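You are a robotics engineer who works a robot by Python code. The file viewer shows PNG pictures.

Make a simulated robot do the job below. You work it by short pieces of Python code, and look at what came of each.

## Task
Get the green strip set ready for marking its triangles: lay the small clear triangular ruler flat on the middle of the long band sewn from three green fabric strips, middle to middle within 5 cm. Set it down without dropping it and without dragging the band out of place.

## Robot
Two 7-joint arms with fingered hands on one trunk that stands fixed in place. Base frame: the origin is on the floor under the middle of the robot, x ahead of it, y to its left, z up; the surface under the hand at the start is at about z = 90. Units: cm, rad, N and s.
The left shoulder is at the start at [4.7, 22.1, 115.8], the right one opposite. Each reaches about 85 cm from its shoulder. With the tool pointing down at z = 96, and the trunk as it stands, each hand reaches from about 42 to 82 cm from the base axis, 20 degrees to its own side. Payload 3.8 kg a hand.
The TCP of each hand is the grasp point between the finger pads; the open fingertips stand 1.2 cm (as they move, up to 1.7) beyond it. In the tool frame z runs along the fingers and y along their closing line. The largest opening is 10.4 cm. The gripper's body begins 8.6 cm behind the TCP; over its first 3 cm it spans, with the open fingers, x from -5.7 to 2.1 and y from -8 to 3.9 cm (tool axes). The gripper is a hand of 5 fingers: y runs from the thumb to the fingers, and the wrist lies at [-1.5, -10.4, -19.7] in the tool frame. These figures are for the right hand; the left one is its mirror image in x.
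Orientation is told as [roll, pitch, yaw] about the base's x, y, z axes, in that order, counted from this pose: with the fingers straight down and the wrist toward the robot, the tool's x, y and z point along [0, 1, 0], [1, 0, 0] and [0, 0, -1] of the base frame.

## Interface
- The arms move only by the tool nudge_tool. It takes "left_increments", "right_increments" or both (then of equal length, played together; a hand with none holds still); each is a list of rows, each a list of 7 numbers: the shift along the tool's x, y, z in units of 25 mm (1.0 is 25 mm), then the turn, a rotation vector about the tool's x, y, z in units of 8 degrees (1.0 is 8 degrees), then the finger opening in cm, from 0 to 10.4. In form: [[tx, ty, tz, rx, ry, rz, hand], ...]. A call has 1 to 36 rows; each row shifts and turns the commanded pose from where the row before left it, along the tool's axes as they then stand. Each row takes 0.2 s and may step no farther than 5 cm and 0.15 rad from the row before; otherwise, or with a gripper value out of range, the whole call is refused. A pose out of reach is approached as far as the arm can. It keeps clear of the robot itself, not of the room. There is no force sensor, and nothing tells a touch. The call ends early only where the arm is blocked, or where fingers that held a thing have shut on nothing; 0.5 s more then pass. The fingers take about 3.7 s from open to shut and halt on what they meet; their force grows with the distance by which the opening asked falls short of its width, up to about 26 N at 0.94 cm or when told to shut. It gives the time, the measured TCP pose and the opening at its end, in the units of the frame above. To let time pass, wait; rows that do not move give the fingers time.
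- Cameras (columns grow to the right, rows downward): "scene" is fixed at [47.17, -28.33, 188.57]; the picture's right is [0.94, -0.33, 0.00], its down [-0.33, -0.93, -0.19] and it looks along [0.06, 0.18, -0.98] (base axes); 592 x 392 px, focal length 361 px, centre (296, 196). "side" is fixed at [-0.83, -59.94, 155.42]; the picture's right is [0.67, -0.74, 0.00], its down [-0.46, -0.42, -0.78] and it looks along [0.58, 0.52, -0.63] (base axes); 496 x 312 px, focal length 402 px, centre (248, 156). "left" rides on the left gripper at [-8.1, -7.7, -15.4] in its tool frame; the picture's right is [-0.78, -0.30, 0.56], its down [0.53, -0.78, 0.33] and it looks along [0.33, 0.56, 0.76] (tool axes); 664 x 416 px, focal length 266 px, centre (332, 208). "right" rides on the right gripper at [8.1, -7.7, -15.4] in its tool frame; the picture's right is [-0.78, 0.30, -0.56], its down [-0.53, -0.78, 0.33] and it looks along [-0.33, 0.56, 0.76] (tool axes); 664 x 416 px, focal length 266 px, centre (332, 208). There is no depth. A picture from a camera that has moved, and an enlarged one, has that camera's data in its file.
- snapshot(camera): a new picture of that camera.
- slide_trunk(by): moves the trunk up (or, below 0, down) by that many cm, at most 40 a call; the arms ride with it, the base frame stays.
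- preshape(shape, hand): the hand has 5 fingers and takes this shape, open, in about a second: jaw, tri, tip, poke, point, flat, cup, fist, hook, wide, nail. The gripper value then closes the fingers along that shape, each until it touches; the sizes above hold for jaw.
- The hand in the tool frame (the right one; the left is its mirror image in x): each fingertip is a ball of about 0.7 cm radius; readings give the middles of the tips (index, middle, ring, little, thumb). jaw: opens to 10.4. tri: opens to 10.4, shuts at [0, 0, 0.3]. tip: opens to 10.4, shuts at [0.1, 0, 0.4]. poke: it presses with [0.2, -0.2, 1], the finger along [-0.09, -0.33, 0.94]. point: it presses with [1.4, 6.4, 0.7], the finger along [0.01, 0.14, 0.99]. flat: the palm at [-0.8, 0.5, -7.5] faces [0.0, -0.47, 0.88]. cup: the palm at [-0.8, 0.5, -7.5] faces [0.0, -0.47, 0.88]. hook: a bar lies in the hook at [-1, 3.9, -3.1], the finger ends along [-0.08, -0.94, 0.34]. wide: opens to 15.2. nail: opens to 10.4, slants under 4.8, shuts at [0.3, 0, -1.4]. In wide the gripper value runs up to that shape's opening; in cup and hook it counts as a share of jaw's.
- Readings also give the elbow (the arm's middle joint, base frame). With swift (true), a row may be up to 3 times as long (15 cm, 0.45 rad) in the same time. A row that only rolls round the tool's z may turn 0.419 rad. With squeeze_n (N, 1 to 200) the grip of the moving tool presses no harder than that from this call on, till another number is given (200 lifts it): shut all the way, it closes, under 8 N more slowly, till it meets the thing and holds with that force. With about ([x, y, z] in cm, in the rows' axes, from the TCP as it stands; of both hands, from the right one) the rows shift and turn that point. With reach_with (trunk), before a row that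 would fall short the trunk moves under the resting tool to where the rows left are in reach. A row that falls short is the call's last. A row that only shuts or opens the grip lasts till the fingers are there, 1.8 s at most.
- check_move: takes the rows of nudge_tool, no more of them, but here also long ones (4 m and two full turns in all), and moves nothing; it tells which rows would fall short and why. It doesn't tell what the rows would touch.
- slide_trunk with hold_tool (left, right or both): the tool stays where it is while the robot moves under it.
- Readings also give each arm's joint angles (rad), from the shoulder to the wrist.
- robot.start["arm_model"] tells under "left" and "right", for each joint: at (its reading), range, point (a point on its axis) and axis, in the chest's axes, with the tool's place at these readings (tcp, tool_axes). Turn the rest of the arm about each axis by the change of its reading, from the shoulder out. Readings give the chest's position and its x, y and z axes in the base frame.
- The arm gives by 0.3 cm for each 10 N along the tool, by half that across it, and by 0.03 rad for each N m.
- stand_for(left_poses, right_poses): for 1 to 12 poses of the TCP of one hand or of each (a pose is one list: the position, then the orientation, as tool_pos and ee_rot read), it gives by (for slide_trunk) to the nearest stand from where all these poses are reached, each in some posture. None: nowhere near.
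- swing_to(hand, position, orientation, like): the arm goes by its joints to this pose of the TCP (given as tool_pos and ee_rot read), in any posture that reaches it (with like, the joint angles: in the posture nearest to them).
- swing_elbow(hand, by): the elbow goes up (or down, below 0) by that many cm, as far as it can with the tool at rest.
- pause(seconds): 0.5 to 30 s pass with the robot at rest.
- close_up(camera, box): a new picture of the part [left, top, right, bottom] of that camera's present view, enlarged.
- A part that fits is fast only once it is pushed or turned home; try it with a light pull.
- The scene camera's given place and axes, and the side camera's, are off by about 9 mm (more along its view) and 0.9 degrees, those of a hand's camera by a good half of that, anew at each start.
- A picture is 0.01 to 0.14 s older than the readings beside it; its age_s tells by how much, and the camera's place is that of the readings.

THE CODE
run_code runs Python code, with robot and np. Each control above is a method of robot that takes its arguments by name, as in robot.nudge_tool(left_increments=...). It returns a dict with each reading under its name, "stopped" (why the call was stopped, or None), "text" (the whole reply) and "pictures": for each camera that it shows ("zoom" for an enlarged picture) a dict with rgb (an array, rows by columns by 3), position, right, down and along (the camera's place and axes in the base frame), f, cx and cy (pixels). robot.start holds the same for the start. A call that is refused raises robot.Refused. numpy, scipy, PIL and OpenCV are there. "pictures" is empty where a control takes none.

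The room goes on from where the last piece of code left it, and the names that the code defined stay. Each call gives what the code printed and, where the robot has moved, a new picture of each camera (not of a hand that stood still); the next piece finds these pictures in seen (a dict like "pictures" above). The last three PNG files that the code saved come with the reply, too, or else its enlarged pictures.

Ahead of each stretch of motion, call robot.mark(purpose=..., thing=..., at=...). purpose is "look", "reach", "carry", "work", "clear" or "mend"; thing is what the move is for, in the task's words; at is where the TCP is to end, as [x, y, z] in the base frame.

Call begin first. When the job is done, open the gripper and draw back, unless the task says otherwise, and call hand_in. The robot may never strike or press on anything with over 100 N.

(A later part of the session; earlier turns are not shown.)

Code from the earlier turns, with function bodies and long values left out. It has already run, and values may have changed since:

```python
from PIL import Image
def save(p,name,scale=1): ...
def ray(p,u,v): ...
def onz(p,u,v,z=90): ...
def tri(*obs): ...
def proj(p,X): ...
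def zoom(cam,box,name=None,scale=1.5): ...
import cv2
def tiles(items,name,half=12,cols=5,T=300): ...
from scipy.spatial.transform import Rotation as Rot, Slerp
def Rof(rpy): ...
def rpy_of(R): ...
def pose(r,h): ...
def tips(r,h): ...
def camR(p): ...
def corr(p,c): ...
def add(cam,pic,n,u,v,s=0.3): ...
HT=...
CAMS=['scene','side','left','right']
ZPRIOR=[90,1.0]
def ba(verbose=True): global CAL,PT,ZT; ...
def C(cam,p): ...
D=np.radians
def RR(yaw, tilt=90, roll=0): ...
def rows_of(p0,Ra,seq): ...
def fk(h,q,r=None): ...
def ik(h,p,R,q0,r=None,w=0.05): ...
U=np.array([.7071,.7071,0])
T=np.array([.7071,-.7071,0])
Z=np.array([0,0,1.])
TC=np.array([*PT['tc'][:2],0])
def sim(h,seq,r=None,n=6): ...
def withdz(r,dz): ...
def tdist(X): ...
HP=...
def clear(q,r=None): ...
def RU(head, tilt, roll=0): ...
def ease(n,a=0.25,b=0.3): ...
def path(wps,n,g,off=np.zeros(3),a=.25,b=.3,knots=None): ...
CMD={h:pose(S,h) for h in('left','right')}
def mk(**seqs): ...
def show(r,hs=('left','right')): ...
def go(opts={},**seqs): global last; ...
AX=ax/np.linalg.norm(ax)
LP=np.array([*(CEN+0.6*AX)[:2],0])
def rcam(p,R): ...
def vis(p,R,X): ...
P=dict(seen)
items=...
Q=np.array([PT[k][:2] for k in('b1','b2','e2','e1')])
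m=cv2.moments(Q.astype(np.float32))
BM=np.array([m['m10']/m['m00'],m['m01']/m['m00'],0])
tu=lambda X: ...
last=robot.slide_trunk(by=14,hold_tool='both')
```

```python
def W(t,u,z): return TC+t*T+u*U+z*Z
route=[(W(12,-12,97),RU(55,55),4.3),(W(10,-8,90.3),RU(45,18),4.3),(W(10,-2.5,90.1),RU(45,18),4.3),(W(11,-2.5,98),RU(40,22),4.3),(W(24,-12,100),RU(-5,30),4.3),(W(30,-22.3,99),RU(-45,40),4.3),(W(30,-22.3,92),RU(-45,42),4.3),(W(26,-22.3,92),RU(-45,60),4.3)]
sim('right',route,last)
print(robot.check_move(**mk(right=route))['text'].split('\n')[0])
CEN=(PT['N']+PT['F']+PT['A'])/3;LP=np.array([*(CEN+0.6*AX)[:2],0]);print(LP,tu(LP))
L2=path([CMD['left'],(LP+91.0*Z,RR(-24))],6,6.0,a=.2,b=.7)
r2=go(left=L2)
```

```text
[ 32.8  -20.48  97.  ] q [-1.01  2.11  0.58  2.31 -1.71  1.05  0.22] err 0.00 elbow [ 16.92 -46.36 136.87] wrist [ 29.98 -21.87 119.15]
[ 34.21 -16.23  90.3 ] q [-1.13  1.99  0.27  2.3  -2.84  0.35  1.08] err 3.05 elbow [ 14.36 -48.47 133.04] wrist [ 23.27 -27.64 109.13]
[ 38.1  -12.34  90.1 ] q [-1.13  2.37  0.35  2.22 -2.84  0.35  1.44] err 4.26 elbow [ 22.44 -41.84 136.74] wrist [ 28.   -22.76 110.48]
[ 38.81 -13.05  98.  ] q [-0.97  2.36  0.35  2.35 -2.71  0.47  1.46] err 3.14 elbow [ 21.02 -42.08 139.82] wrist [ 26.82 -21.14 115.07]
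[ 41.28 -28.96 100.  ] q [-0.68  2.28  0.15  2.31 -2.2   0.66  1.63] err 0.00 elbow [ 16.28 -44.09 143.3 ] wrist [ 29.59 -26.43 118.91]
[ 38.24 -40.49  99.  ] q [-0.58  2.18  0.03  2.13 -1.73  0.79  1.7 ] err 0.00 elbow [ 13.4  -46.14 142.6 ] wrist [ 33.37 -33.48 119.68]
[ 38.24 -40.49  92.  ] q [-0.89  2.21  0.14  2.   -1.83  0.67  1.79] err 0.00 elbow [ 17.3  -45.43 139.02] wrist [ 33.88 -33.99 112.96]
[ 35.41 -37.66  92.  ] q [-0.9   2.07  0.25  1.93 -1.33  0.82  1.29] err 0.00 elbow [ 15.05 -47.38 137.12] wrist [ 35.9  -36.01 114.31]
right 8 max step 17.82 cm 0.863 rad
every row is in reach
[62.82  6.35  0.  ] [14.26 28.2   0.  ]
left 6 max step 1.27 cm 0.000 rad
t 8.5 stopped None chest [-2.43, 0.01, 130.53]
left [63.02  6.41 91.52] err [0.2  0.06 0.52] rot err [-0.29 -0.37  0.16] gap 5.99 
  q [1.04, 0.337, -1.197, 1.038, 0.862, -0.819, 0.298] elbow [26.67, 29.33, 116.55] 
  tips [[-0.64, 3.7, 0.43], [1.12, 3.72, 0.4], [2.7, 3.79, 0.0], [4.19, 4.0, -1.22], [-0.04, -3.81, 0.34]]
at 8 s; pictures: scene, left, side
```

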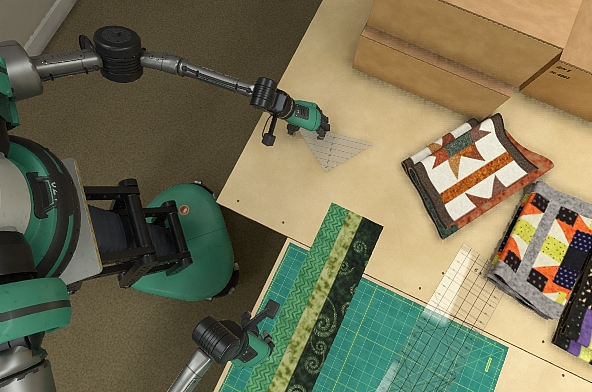

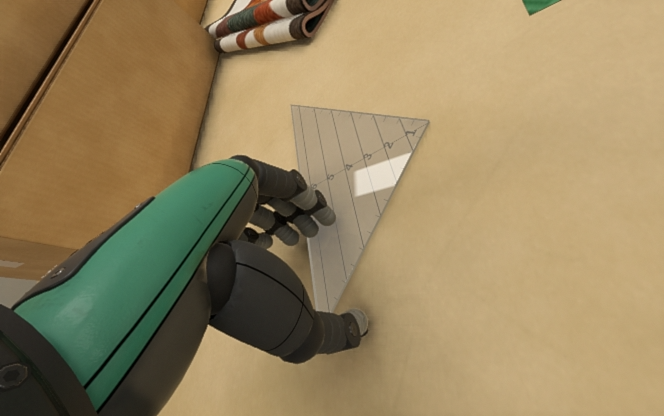

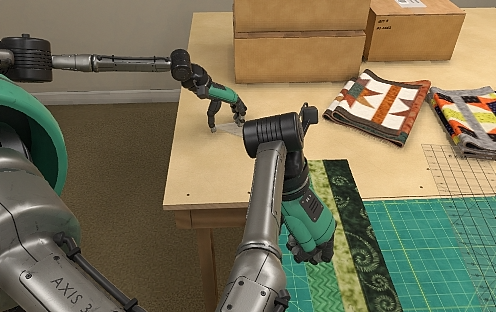

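```python
P=dict(seen)
za=zoom('scene',[270,105,390,185],'a.png',2)
zl=zoom('left',[240,85,480,365],'b.png',2)
zsd=zoom('side',[185,90,275,147],'c.png',2)
```

```text
at 8 s; pictures: a.png, b.png, c.png
```

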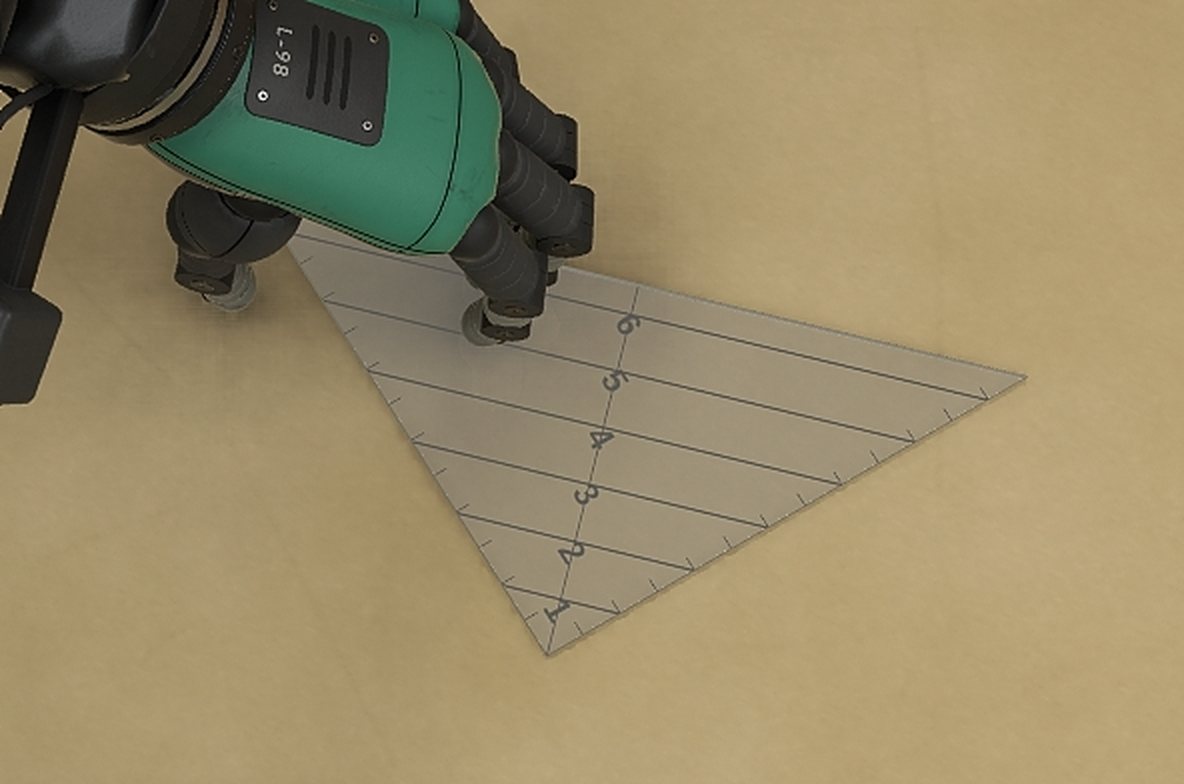

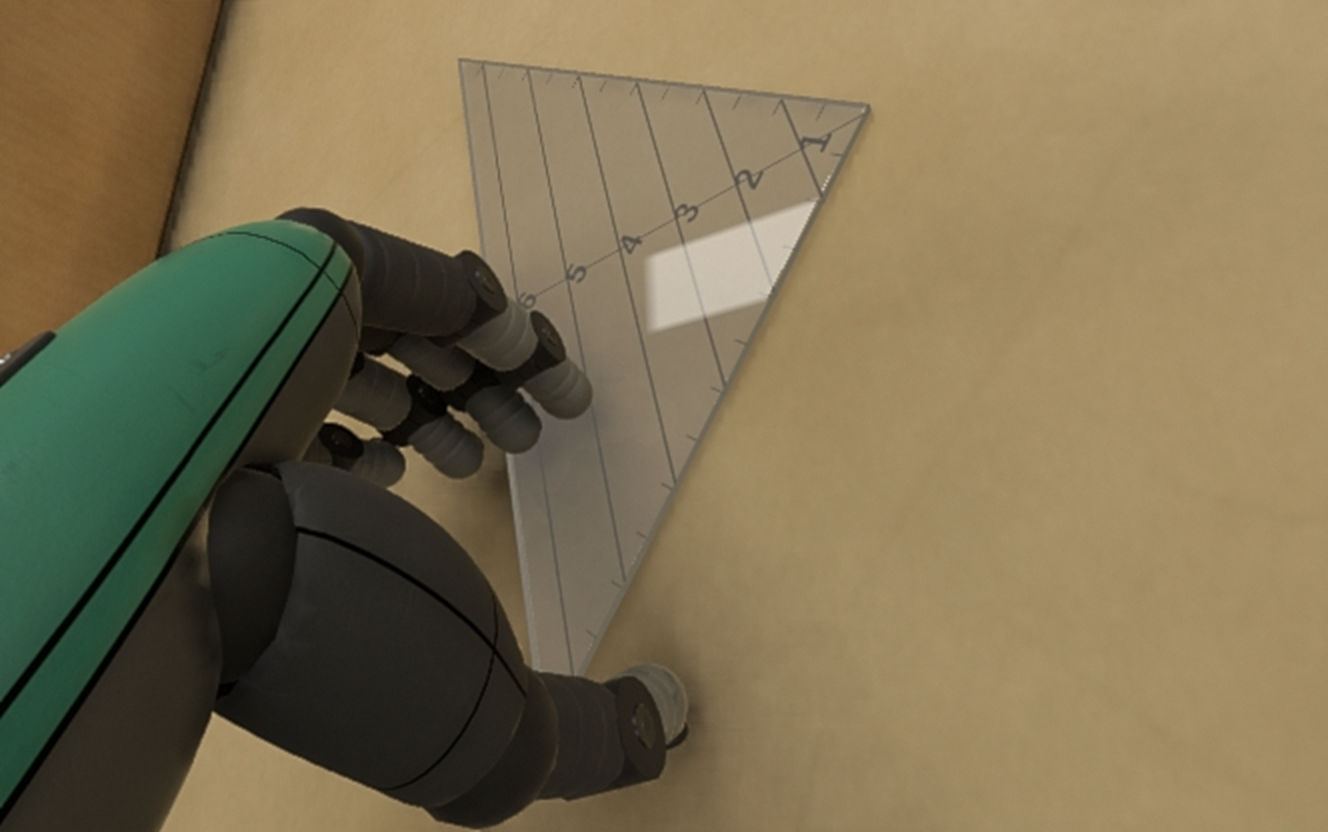

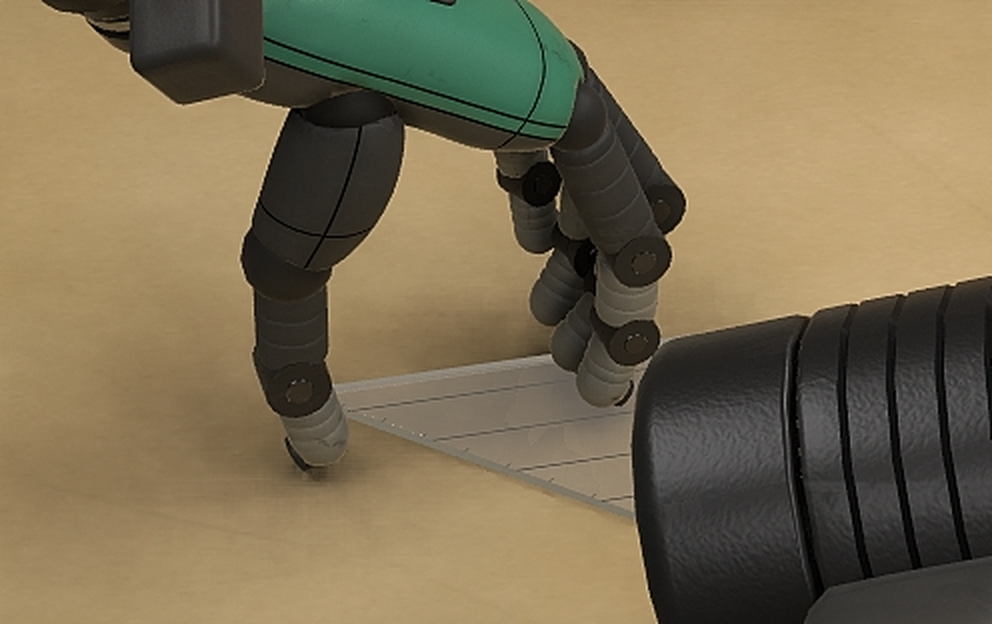

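```python
ZR=ZT+0.3
A1=onz(C('scene',za),548/2,655/2,ZR);F1=onz(C('scene',za),1027/2,376/2,ZR)
A2=onz(C('left',zl),869/2,105/2,ZR);F2=onz(C('left',zl),458/2,58/2,ZR)
print(A1,A2,F1,F2)
def from_AF(A,F):
    d=(F-A);a=np.arctan2(d[1],d[0])+np.pi/4;axv=np.array([np.cos(a),np.sin(a),0]);return A+7.78*axv,axv,np.degrees(a)
CEN,AX,ang=from_AF((A1+A2)/2,(F1+F2)/2);print(CEN,ang,tu(CEN))
LP2=np.array([*(CEN+0.7*AX)[:2],0]);yawL=ang-90
L3=path([CMD['left'],(LP+0.05*(LP2-LP)+92.6*Z,RR(-24.5)),((LP+LP2)/2+93.6*Z,RR(-29)),(LP2+92.8*Z,RR(yawL))],9,10.0,knots=[0,.25,.6,1])
print(robot.check_move(**mk(left=L3+[(LP2+90.95*Z,RR(yawL),10),(W(10,3.9,91),RR(-45),10)]))['text'].split('\n')[0])
```

```text
[64.76 -5.4  90.07] [64.72 -5.6  90.07] [81.09 -2.07 90.07] [81.39 -2.37 90.07]
[69.07  0.97 90.07] 56.22722006826841 [22.48 28.81 90.07]
left 11 max step 28.42 cm 0.196 rad
left hand would fall short: row 7, 8, 9, 10 (row 7: the arm is stretched; short by 0.7 cm and 0.017 rad; another posture of the arm reaches the last pose; with reach_with the robot looks for a place from which the rows are in reach)
at 8 s; pictures: scene, side
```

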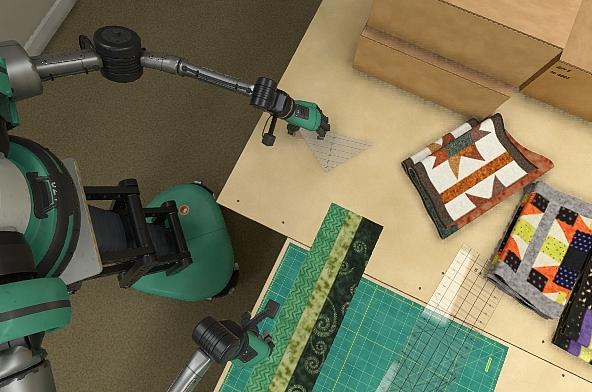

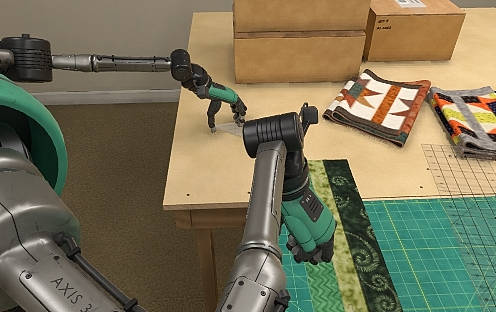

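```python
HX=np.array([AX[1],-AX[0],0]);Mh=CEN+3.89*AX
th=np.array([-.05,-5.75,.25]);ix=np.array([-.6,5.65,.29])
ZB=90.22+0.7 # ball centres at first touch
def lpose(yaw,lean,Pth):
    R=RR(yaw,90,lean);d=R@(ix-th)
    R=Rot.from_rotvec(np.cross(d,[d[0],d[1],0])/np.linalg.norm(d)/np.linalg.norm(d[:2])).as_matrix()@R
    return Pth-R@th,R
Pth=Mh-7.3*HX-1.8*AX;Pth[2]=ZB
for lean in(15,20,25):
    p,R=lpose(-46,lean,Pth);q,e=ik('left',p,R,np.array(last['left_joint angles']),last);I=p+R@ix-Mh
    print(lean,p,q,'%.3f'%e,'index',I@HX,I@AX)
pT,RT=lpose(-46,20,Pth)
Rm=Slerp([0,1],Rot.from_matrix([CMD['left'][1],RT]))
p0=CMD['left'][0]
L3=path([CMD['left'],(p0+0.05*(pT-p0)+1.7*Z,Rm(.05).as_matrix()),((p0+pT)/2+2.6*Z,Rm(.55).as_matrix()),(pT+1.2*Z,RT)],9,10.0,knots=[0,.25,.6,1])
dR=Rot.from_euler('z',D(45-ang)).as_matrix();CE=W(11,7.78-4.7,CEN[2])
pE=CE+dR@(pT-CEN);RE=dR@RT
print(robot.check_move(**mk(left=L3+[(pT-.3*Z,RT,10),(pE-.3*Z,RE,10)]))['text'].split('\n')[0])
sim('left',[(pT,RT,0),(pE,RE,0)],last);print('cam at end',pE+RE@[-8.1,-7.7,-15.4],tu(pE+RE@[-8.1,-7.7,-15.4]))
```

```text
15 [68.14  2.62 91.27] [ 1.15  0.   -1.16  0.48  1.04 -0.65 -0.45] 0.001 index 3.732460312447767 -4.723853528172609
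20 [68.12  2.61 91.29] [ 1.14  0.06 -1.28  0.62  0.92 -0.63 -0.26] 0.000 index 3.7369919211843583 -4.70670076400972
25 [68.11  2.59 91.3 ] [ 1.14  0.09 -1.36  0.71  0.76 -0.62 -0.09] 0.000 index 3.7424657148212366 -4.685836262919473
left 11 max step 27.81 cm 0.196 rad
every row is in reach
[68.12  2.61 91.29] q [ 1.14  0.06 -1.29  0.62  0.92 -0.62 -0.26] err 0.00 elbow [ 28.35  20.99 118.6 ] wrist [ 56.78   6.69 110.12]
[42.14 -7.32 91.29] q [ 0.85  0.39 -1.42  1.8   0.31 -1.07  0.39] err 0.00 elbow [ 22.63  30.48 111.86] wrist [ 31.82  -1.1  110.12]
cam at end [ 27.03  -7.61 102.84] [ -1.17  -6.98 102.84]
at 8 s; pictures: scene, side
```

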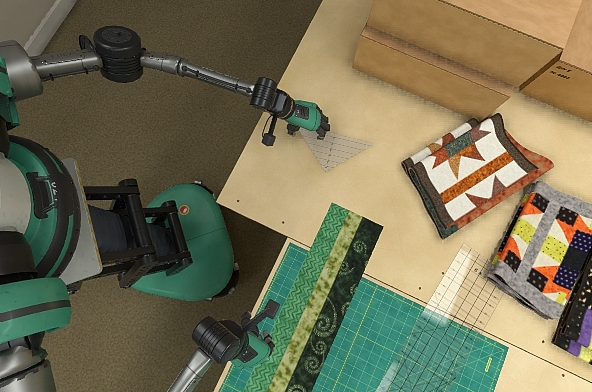

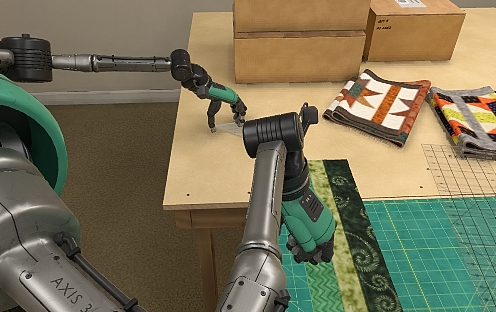

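```python
robot.mark(purpose='mend',thing='small clear triangular ruler',at=[float(v) for v in pT])
L3[0]=(L3[0][0],L3[0][1],6.0)
r3=go(left=L3);print(tips(r3,'left'))
```

```text
left 9 max step 1.54 cm 0.112 rad
t 10.5 stopped None chest [-2.42, 0.05, 130.45]
left [68.26  2.71 92.6 ] err [0.14 0.1  0.11] rot err [ 0.1  -0.04 -0.01] gap 9.76 
  q [1.155, 0.08, -1.276, 0.665, 0.909, -0.663, -0.243] elbow [28.41, 21.62, 118.93] 
  tips [[-0.67, 5.66, 0.43], [1.12, 5.59, 0.41], [2.67, 5.69, -0.04], [4.28, 5.62, -1.9], [-0.01, -5.76, 0.27]]
[[71.85 -1.7  92.07]
 [73.   -0.48 92.71]
 [73.99  0.36 93.66]
 [74.54  1.05 95.96]
 [64.32  6.91 92.23]]
at 11 s; pictures: scene, left, side
```

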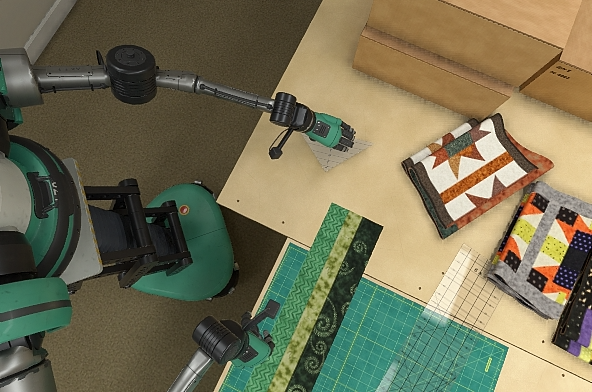

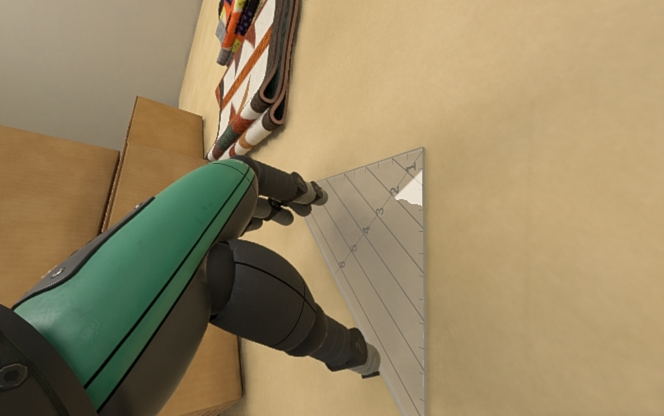

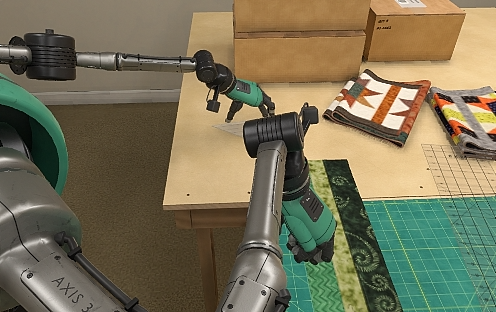

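```python
th=np.array(r3['left_fingertips'][4]);ix=np.array(r3['left_fingertips'][0])
pT,RT=lpose(-46,20,Pth);pT=pT-[.14,.1,0]
robot.mark(purpose='reach',thing='small clear triangular ruler',at=[float(v) for v in pT])
r4=go(left=path([CMD['left'],(pT-0.38*Z,RT)],4,10.0,a=.1,b=.8));print(tips(r4,'left'))
za=zoom('scene',[270,105,390,185],'a.png',1.5)
zl=zoom('left',[260,130,480,410],'b.png',1.5)
```

```text
left 4 max step 0.63 cm 0.005 rad
t 11.6 stopped None chest [-2.46, -0.02, 130.54]
left [68.02  2.5  91.22] err [0.07 0.03 0.23] rot err [0.06 0.17 0.1 ] gap 9.78 
  q [1.134, 0.065, -1.272, 0.632, 0.904, -0.623, -0.251] elbow [28.28, 21.25, 118.32] 
  tips [[-0.6, 5.7, 0.32], [1.12, 5.59, 0.41], [2.67, 5.69, -0.04], [4.28, 5.62, -1.9], [0.14, -5.75, 0.15]]
[[71.67 -1.92 90.89]
 [72.77 -0.68 91.38]
 [73.75  0.18 92.33]
 [74.29  0.89 94.63]
 [64.15  6.75 90.95]]
at 12 s; pictures: scene, left, side, a.png, b.png
```

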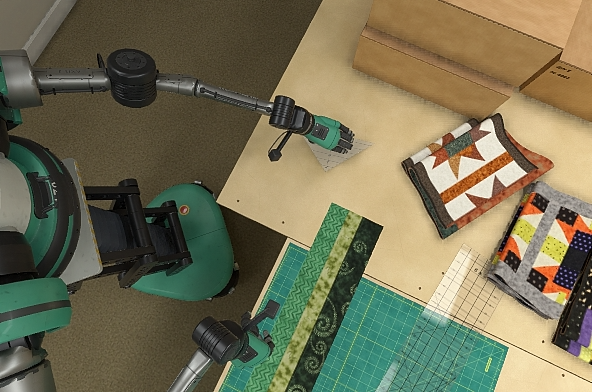

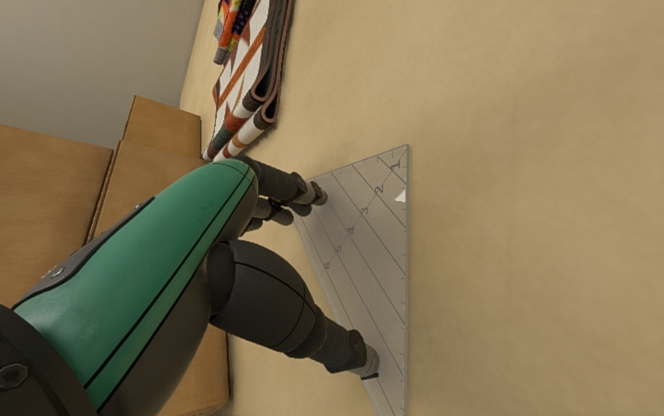

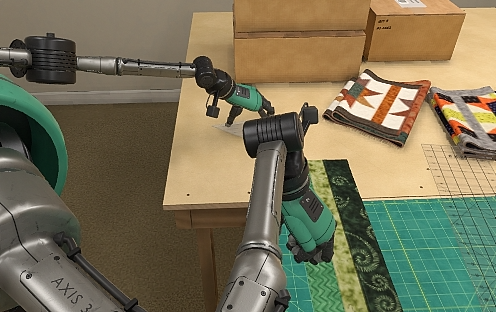

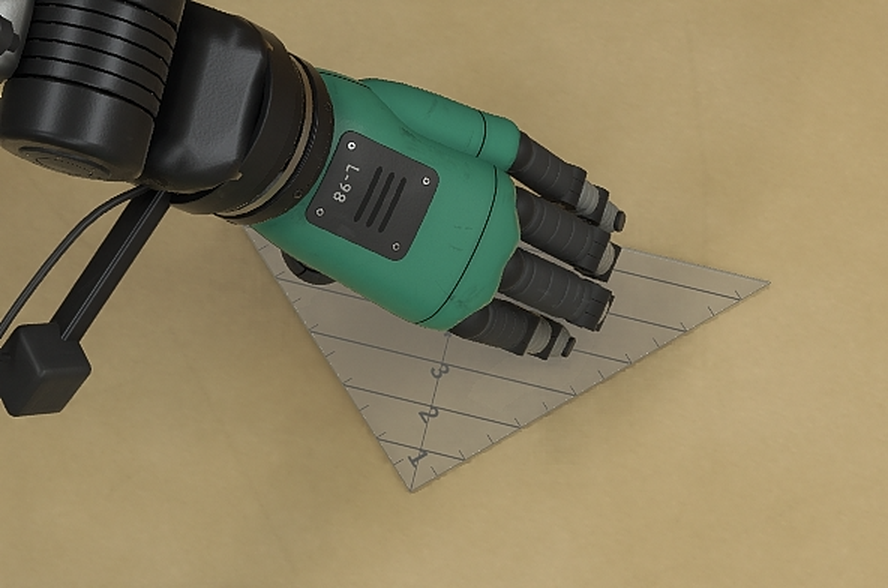

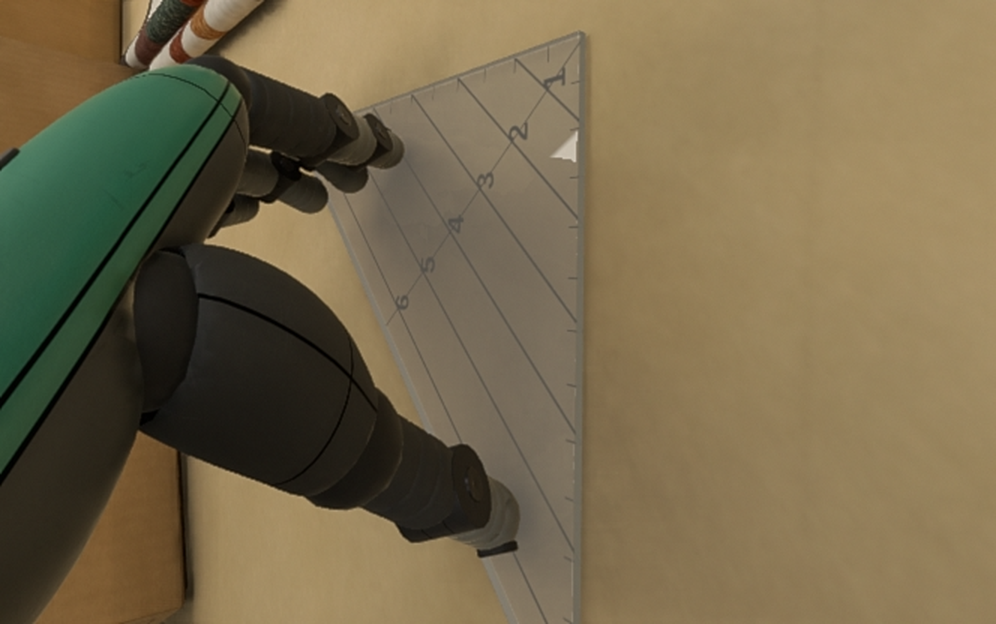

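```python
ZPRIOR[:]=[89.96,0.05];s=ba(False);ZR=ZT+0.3;print(ZT,tu(PT['tc']),tu(PT['s0']),tu(PT['s1']))
A1=onz(C('scene',za),411/1.5,491/1.5,ZR);F1=onz(C('scene',za),770/1.5,282/1.5,ZR);A2=onz(C('left',zl),581/1.5,32/1.5,ZR)
CEN,AX,ang=from_AF(A1,F1);print(A1,A2,CEN,ang)
pc0,Rc0=CMD['left']
def slid(t,u,head,dz=0):
    dR=Rot.from_euler('z',D(head-ang)).as_matrix();return W(t,u,CEN[2])+dR@(pc0-CEN)+dz*Z,dR@Rc0
L5=path([CMD['left'],slid(13,7.8,47,-.04)],18,10.0)
PRE=(W(11,-9.5,91),RU(45,18))
R5=path([CMD['right'],(W(14,-15,96.5),Slerp([0,1],Rot.from_matrix([CMD['right'][1],PRE[1]]))(.55).as_matrix()),PRE],18,4.0)
print(min(tdist(p+R@np.array(x))-rad for p,R,_ in R5 for x,rad in HP))
c=robot.check_move(**mk(left=L5,right=R5))['text'].split('\n')[0];print(c)
if c.startswith('every'):
    robot.mark(purpose='work',thing='small clear triangular ruler',at=[float(v) for v in slid(11,3.1,45)[0]])
    r5=go(left=L5,right=R5);print(tips(r5,'left'))
```

```text
89.93267815160553 [-0.06  0.05 89.93] [ 5.39  2.94 89.93] [19.39  2.96 89.93]
[64.68 -5.44 90.23] [64.62 -5.46 90.23] [68.97  1.05 90.23] 56.53343649255557
5.656590769603457
left 18 max step 1.73 cm 0.013 rad
right 18 max step 2.27 cm 0.100 rad
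every row is in reach
left 18 max step 1.73 cm 0.013 rad
right 18 max step 2.27 cm 0.100 rad
t 15.6 stopped None chest [-2.45, 0.08, 130.47]
left [46.99 -5.48 91.3 ] err [0.25 0.13 0.35] rot err [0.37 0.15 0.3 ] gap 9.23 
  q [0.92, 0.394, -1.41, 1.682, 0.396, -0.988, 0.354] elbow [23.86, 30.61, 113.43] 
  tips [[-0.6, 5.7, 0.32], [1.12, 5.59, 0.41], [2.67, 5.69, -0.04], [4.28, 5.62, -1.9], [-0.02, -5.74, 0.16]]
right [ 33.76 -18.02  91.  ] err [-0.1  -0.02  0.  ] rot err [-0.08 -0.12  0.15] gap 3.99 
  q [-0.564, 0.747, -0.051, 2.281, -2.367, 0.953, -0.368] elbow [-7.93, -41.93, 111.01] 
  tips [[0.97, 2.74, 0.43], [-0.93, 2.68, 0.38], [-2.34, -0.71, -5.5], [-3.63, -0.82, -6.19], [0.0, -2.68, 0.33]]
[[ 49.87 -10.43  90.94]
 [ 51.16  -9.39  91.44]
 [ 52.27  -8.71  92.4 ]
 [ 52.92  -8.1   94.69]
 [ 43.75  -0.75  90.99]]
at 16 s; pictures: scene, right, left, side
```

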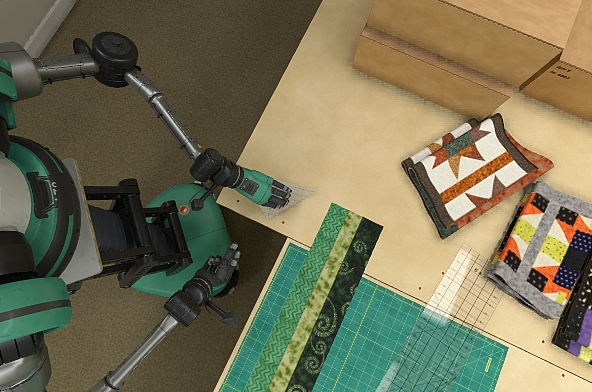

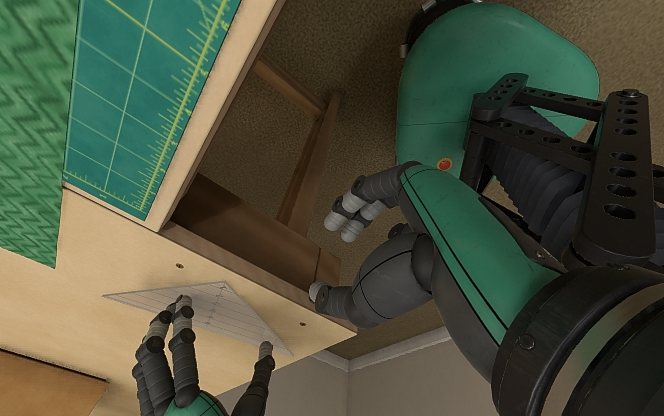

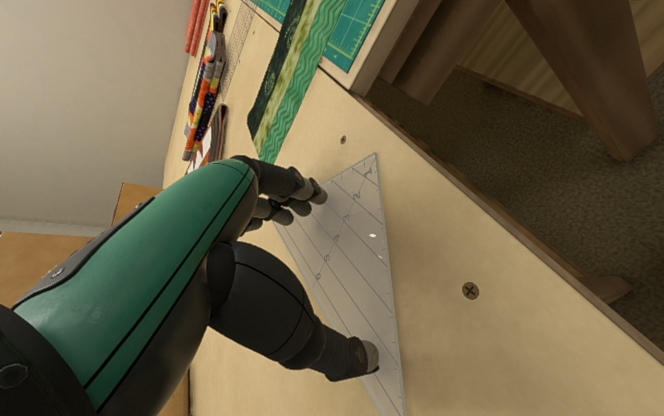

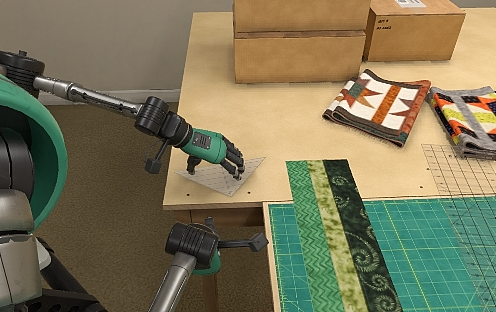

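```python
P=dict(seen);P5=P
items=[('A','right',226,281),('F','right',102,295),('N','right',294,356),('s1','right',179,266),('s0','right',302,324),('A','left',376,152),('s0','left',470,291),('s1','left',343,140),('A','scene',268,219),('F','scene',318,189),('A','side',231,196),('N','side',176,172),('F','side',266,157),('b1','side',286,161),('b1','right',55,268)]
tiles(items,'t.png')
```

```text
at 25 s; pictures: t.png
```

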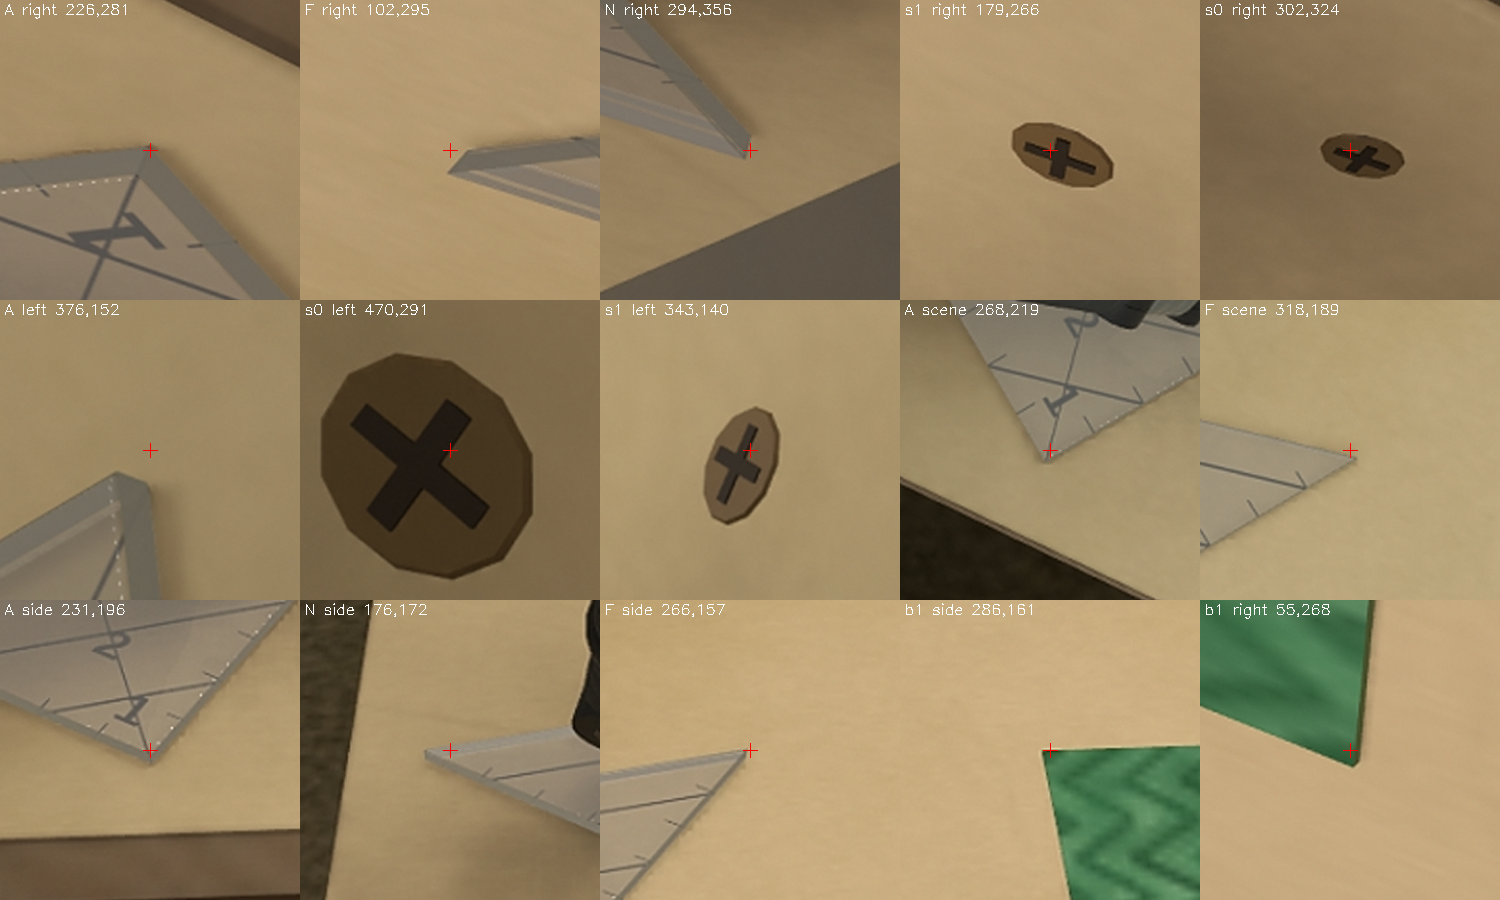

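```python
pix=[(136,173),(447,173),(745,160),(1061,157),(1362,158),(117,471),(423,466),(739,465),(1046,462),(1357,459),(151,757),(424,750),(748,750),(1043,751),(1354,767)]
for i,((n,c,u,v),(x,y)) in enumerate(zip(items,pix)):
    nn=n+'5' if n in 'AFN' else n
    add(c,P[c],nn,u+(x%300-150)/12.5,v+(y%300-150)/12.5,0.3 if c in('scene','side') else 0.9)
for n in 'AFN': HT[n+'5']=(0.3,0.05)
s=ba(False);print(s.cost,ZT);ZR=ZT+.3
for c in CAMS: print(c,CAL[c][:3],np.degrees(CAL[c][3:]))
for k in ['A5','F5','N5','s0','s1','tc','jc','b1','b2','e1','e2']: print(k,tu(PT[k]))
CEN=(PT['A5']+PT['F5']+PT['N5'])/3;AX=CEN-PT['A5'];AX[2]=0;AX/=np.linalg.norm(AX);ang=np.degrees(np.arctan2(AX[1],AX[0]));HX=np.array([AX[1],-AX[0],0]);Mh=CEN+3.89*AX
print(tu(CEN),ang)
sn=robot.snapshot(camera='left');print(sn['text'])
for t_ in tips(r5,'left')[[0,1,4]]: print((t_-Mh)@HX,-(t_-Mh)@AX,tu(t_))
zl=zoom('left',[260,130,480,410],'b.png',1.5)
zr=zoom('right',[90,250,330,400]);Image.fromarray(zr['rgb'][::-1,::-1].astype(np.uint8)).resize((1328,832),Image.LANCZOS).save('c.png')
```

```text
30.53908131334893 89.892701941726
scene [ 0.18 -0.15 -0.36] [0.76 0.18 0.13]
side [-0.13  0.18  0.2 ] [-0.36 -0.08  0.05]
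left [ 0.17 -0.1   0.95] [ 0.47 -0.57  0.5 ]
right [-0.1  -0.14 -0.95] [-0.2  -0.18  0.54]
A5 [15.17  1.77 90.17]
F5 [24.25 15.54 90.17]
N5 [ 1.37 10.84 90.18]
s0 [ 5.34  3.04 89.9 ]
s1 [19.34  3.   89.89]
tc [-0.11  0.16 89.89]
jc [22.24 -0.17 89.83]
b1 [29.1  13.93 89.94]
b2 [44.81 13.88 89.91]
e1 [ 28.96 -62.42  90.04]
e2 [ 44.4  -47.86  90.04]
[13.6   9.38 90.17] 56.67959570405949
taken
2.8580024082240727 6.730739475584109 [16.97  7.18 90.94]
3.358520426202167 5.156726315510607 [17.14  8.82 91.44]
-7.577334135411491 2.0045641430043033 [ 5.8   9.69 90.99]
at 28 s; pictures: b.png, c.png
```

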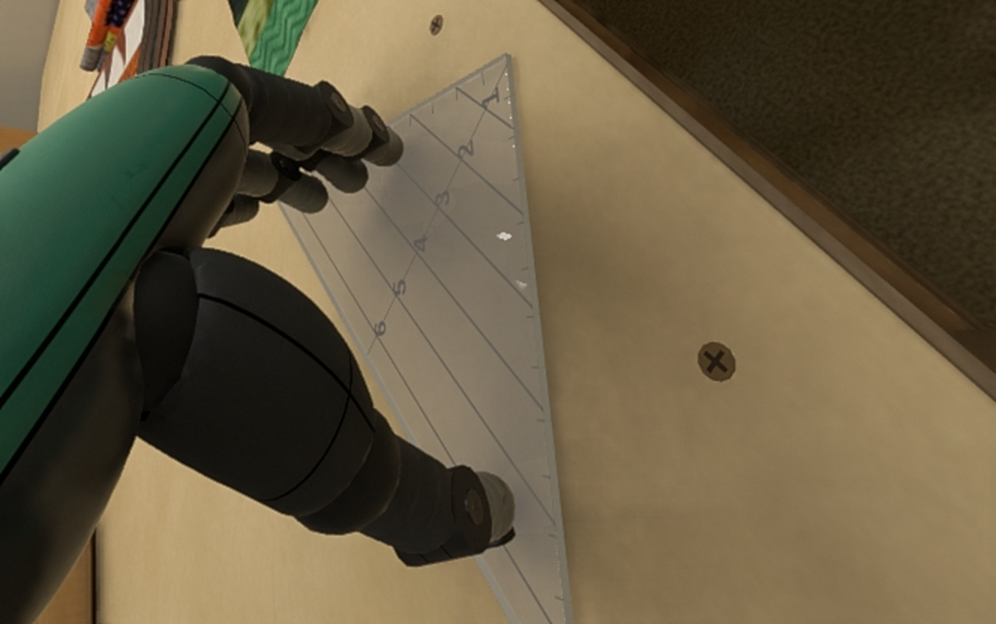

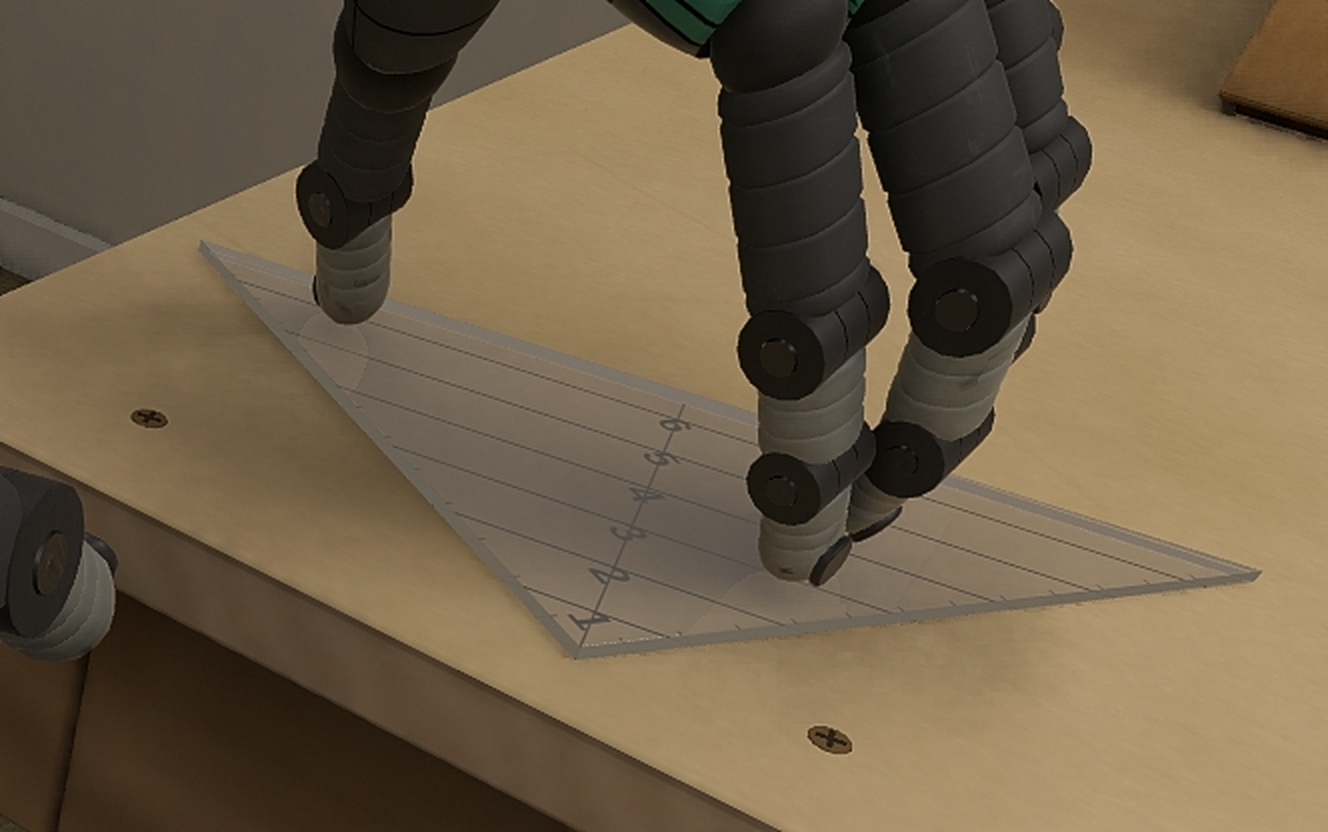

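```python
pc0,Rc0=CMD['left']
r6=go(left=path([CMD['left'],(pc0-2*T-6.2*U,Rc0)],8,10.0,b=.5));print([tu(x) for x in tips(r6,'left')[[0,4]]])
def zr180(box,name,k=2):
    z=zoom('right',box);H,W_=z['rgb'].shape[:2]
    q=dict(z);q['rgb']=z['rgb'][::-1,::-1];save(q,name,k)
    c=C('right',z);c['right']=-c['right'];c['down']=-c['down'];c['cx']=(W_-z['cx'])*k;c['cy']=(H-z['cy'])*k;c['f']=z['f']*k
    return c
def zk(cam,box,name,k=2):
    z=zoom(cam,box,name,k);c=C(cam,z);c['cx']*=k;c['cy']*=k;c['f']*=k;return c
cr=zr180([110,180,390,355],'c.png');ca=zk('scene',[205,170,325,250],'a.png')
```

```text
left 8 max step 1.30 cm 0.000 rad
t 32.2 stopped None chest [-2.44, 0.09, 130.47]
left [41.24 -8.53 91.3 ] err [0.3  0.05 0.35] rot err [0.31 0.04 0.13] gap 9.05 
  q [0.845, 0.349, -1.438, 1.803, 0.26, -1.117, 0.456] elbow [22.76, 29.47, 111.03] 
  tips [[-0.6, 5.7, 0.32], [1.12, 5.59, 0.41], [2.67, 5.69, -0.04], [4.28, 5.62, -1.9], [0.17, -5.47, 0.08]]
[array([15.06,  0.94, 90.95]), array([ 4.18,  3.59, 91.13])]
at 34 s; pictures: scene, left, side, c.png, a.png
```

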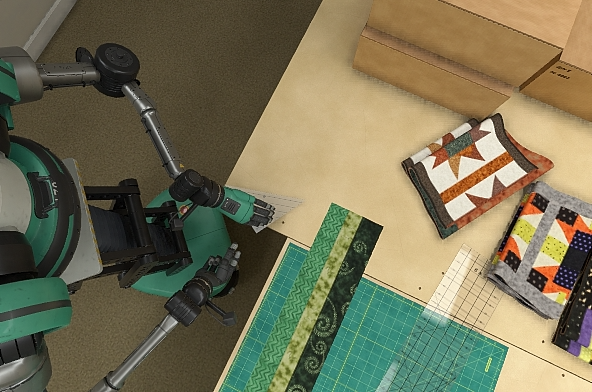

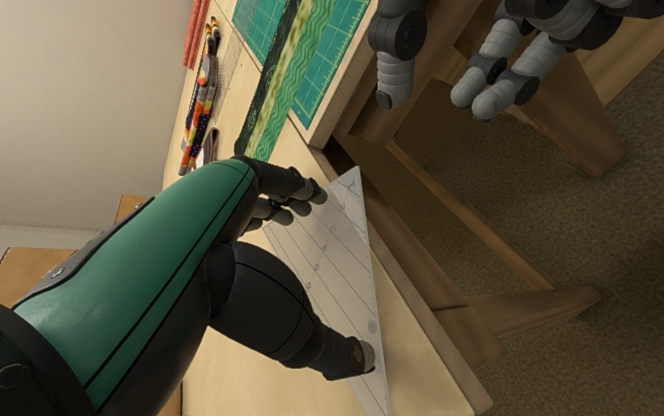

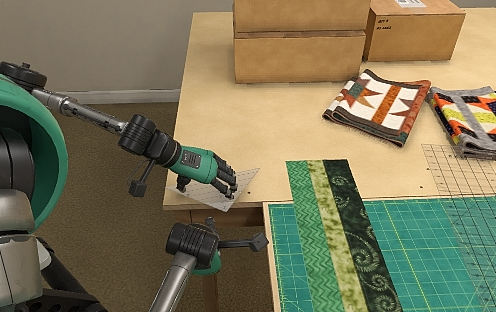

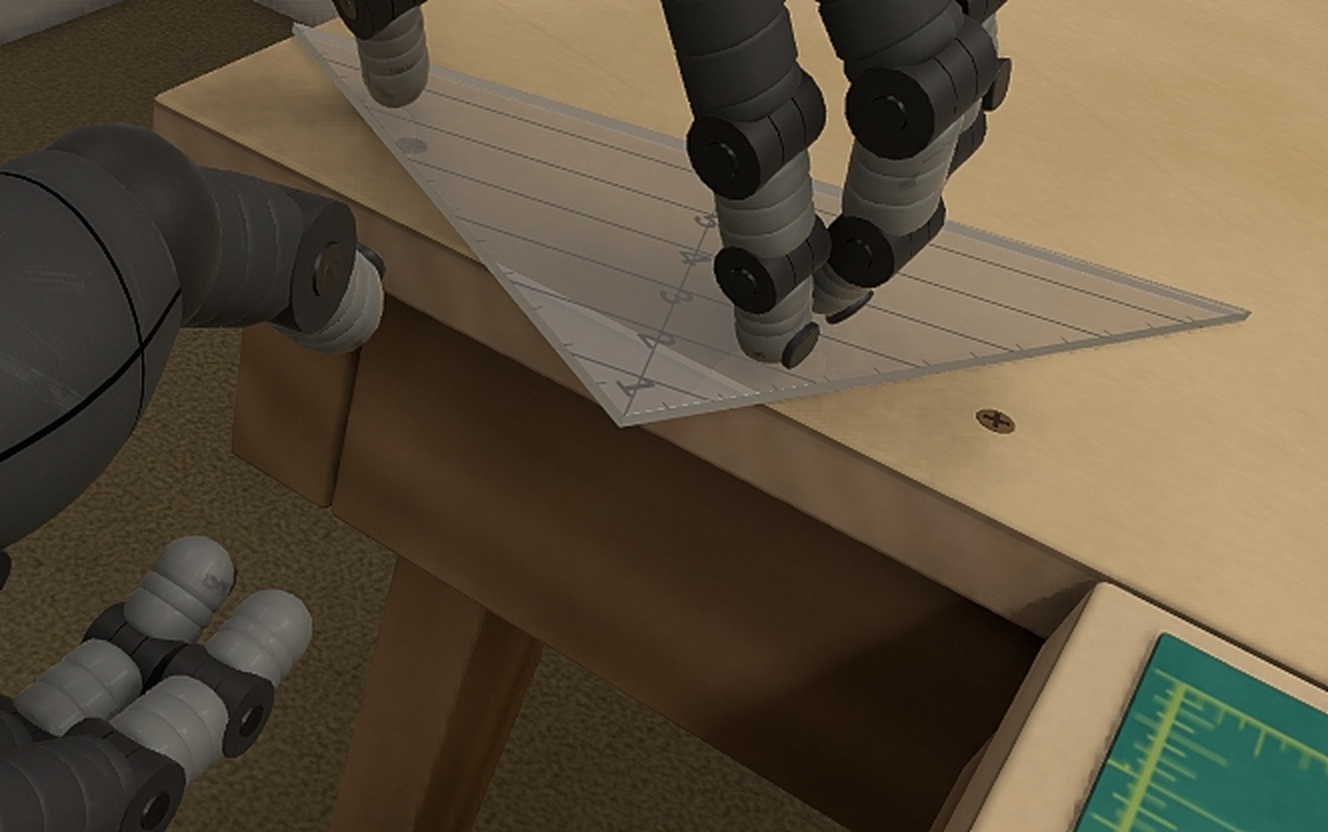

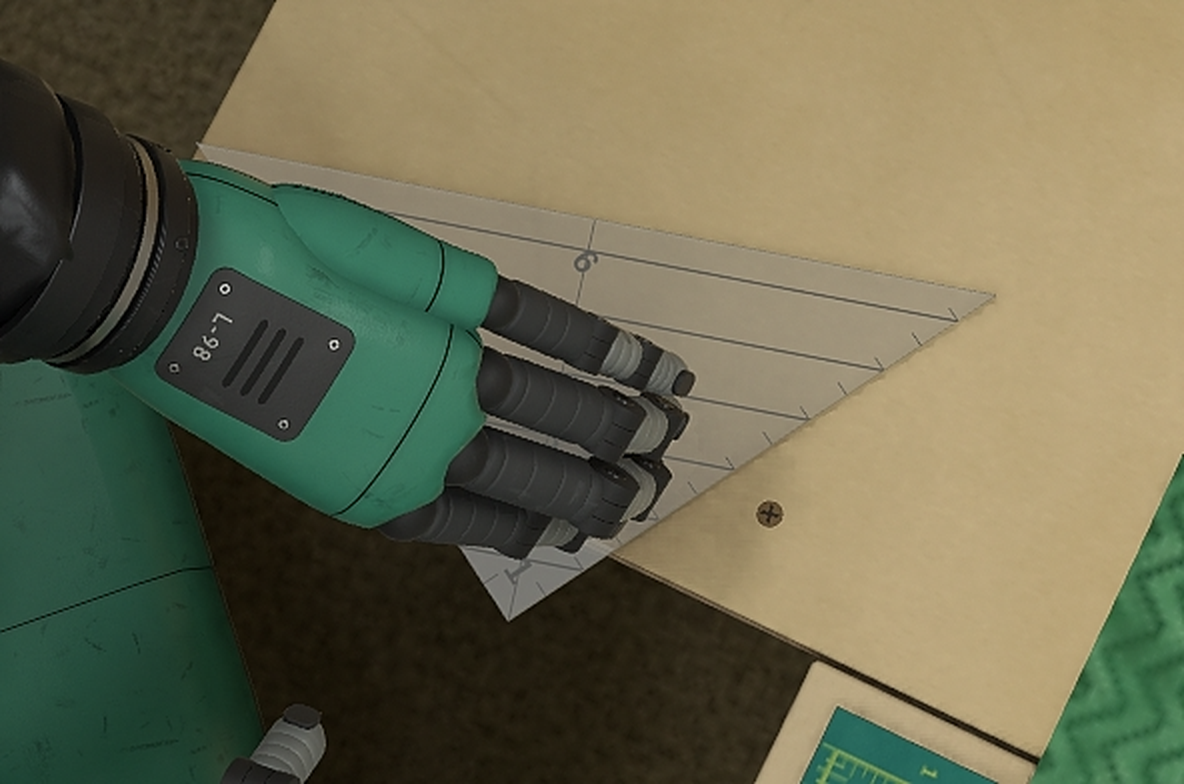

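```python
def ruler(c,A,F,N,z=None):
    X=np.array([onz(c,*p,z or ZR) for p in(A,F,N)]);cen=X.mean(0);a=cen-X[0];a[2]=0;a/=np.linalg.norm(a)
    print('A',tu(X[0]),'F',tu(X[1]),'N',tu(X[2]),'cen',tu(cen),'head %.1f'%np.degrees(np.arctan2(a[1],a[0])),np.linalg.norm(X[1:]-X[0],axis=1));return X,cen,a
Xa,cena,axa=ruler(ca,(509,621),(996,295),(195,142))
Xr,cenr,axr=ruler(cr,(625,415),(1251,313),(294,22))
print('edge',tu(onz(cr,760,393,ZT)),tu(onz(cr,510,271,ZT)),tu(onz(ca,620,553,ZT)))
print([proj(cr,x) for x in tips(r6,'right')[[0,1,4]]])
cl=zk('left',[330,0,664,210],'b.png')
cr2=zr180([290,140,470,340],'c.png')
```

```text
A [14.09 -2.85 90.19] F [22.41 11.39 90.19] N [-0.21  5.53 90.19] cen [12.1   4.69 90.19] head 59.8 [16.49 16.58]
A [14.02 -2.97 90.19] F [22.4  11.   90.19] N [-0.05  5.3  90.19] cen [12.12  4.44 90.19] head 59.4 [16.29 16.32]
edge [15.48  0.09 89.89] [ 9.8   0.03 89.89] [16.    0.21 89.89]
[array([284.4 , 633.77]), array([196.98, 575.45]), array([337.78, 300.11])]
at 37 s; pictures: b.png, c.png
```

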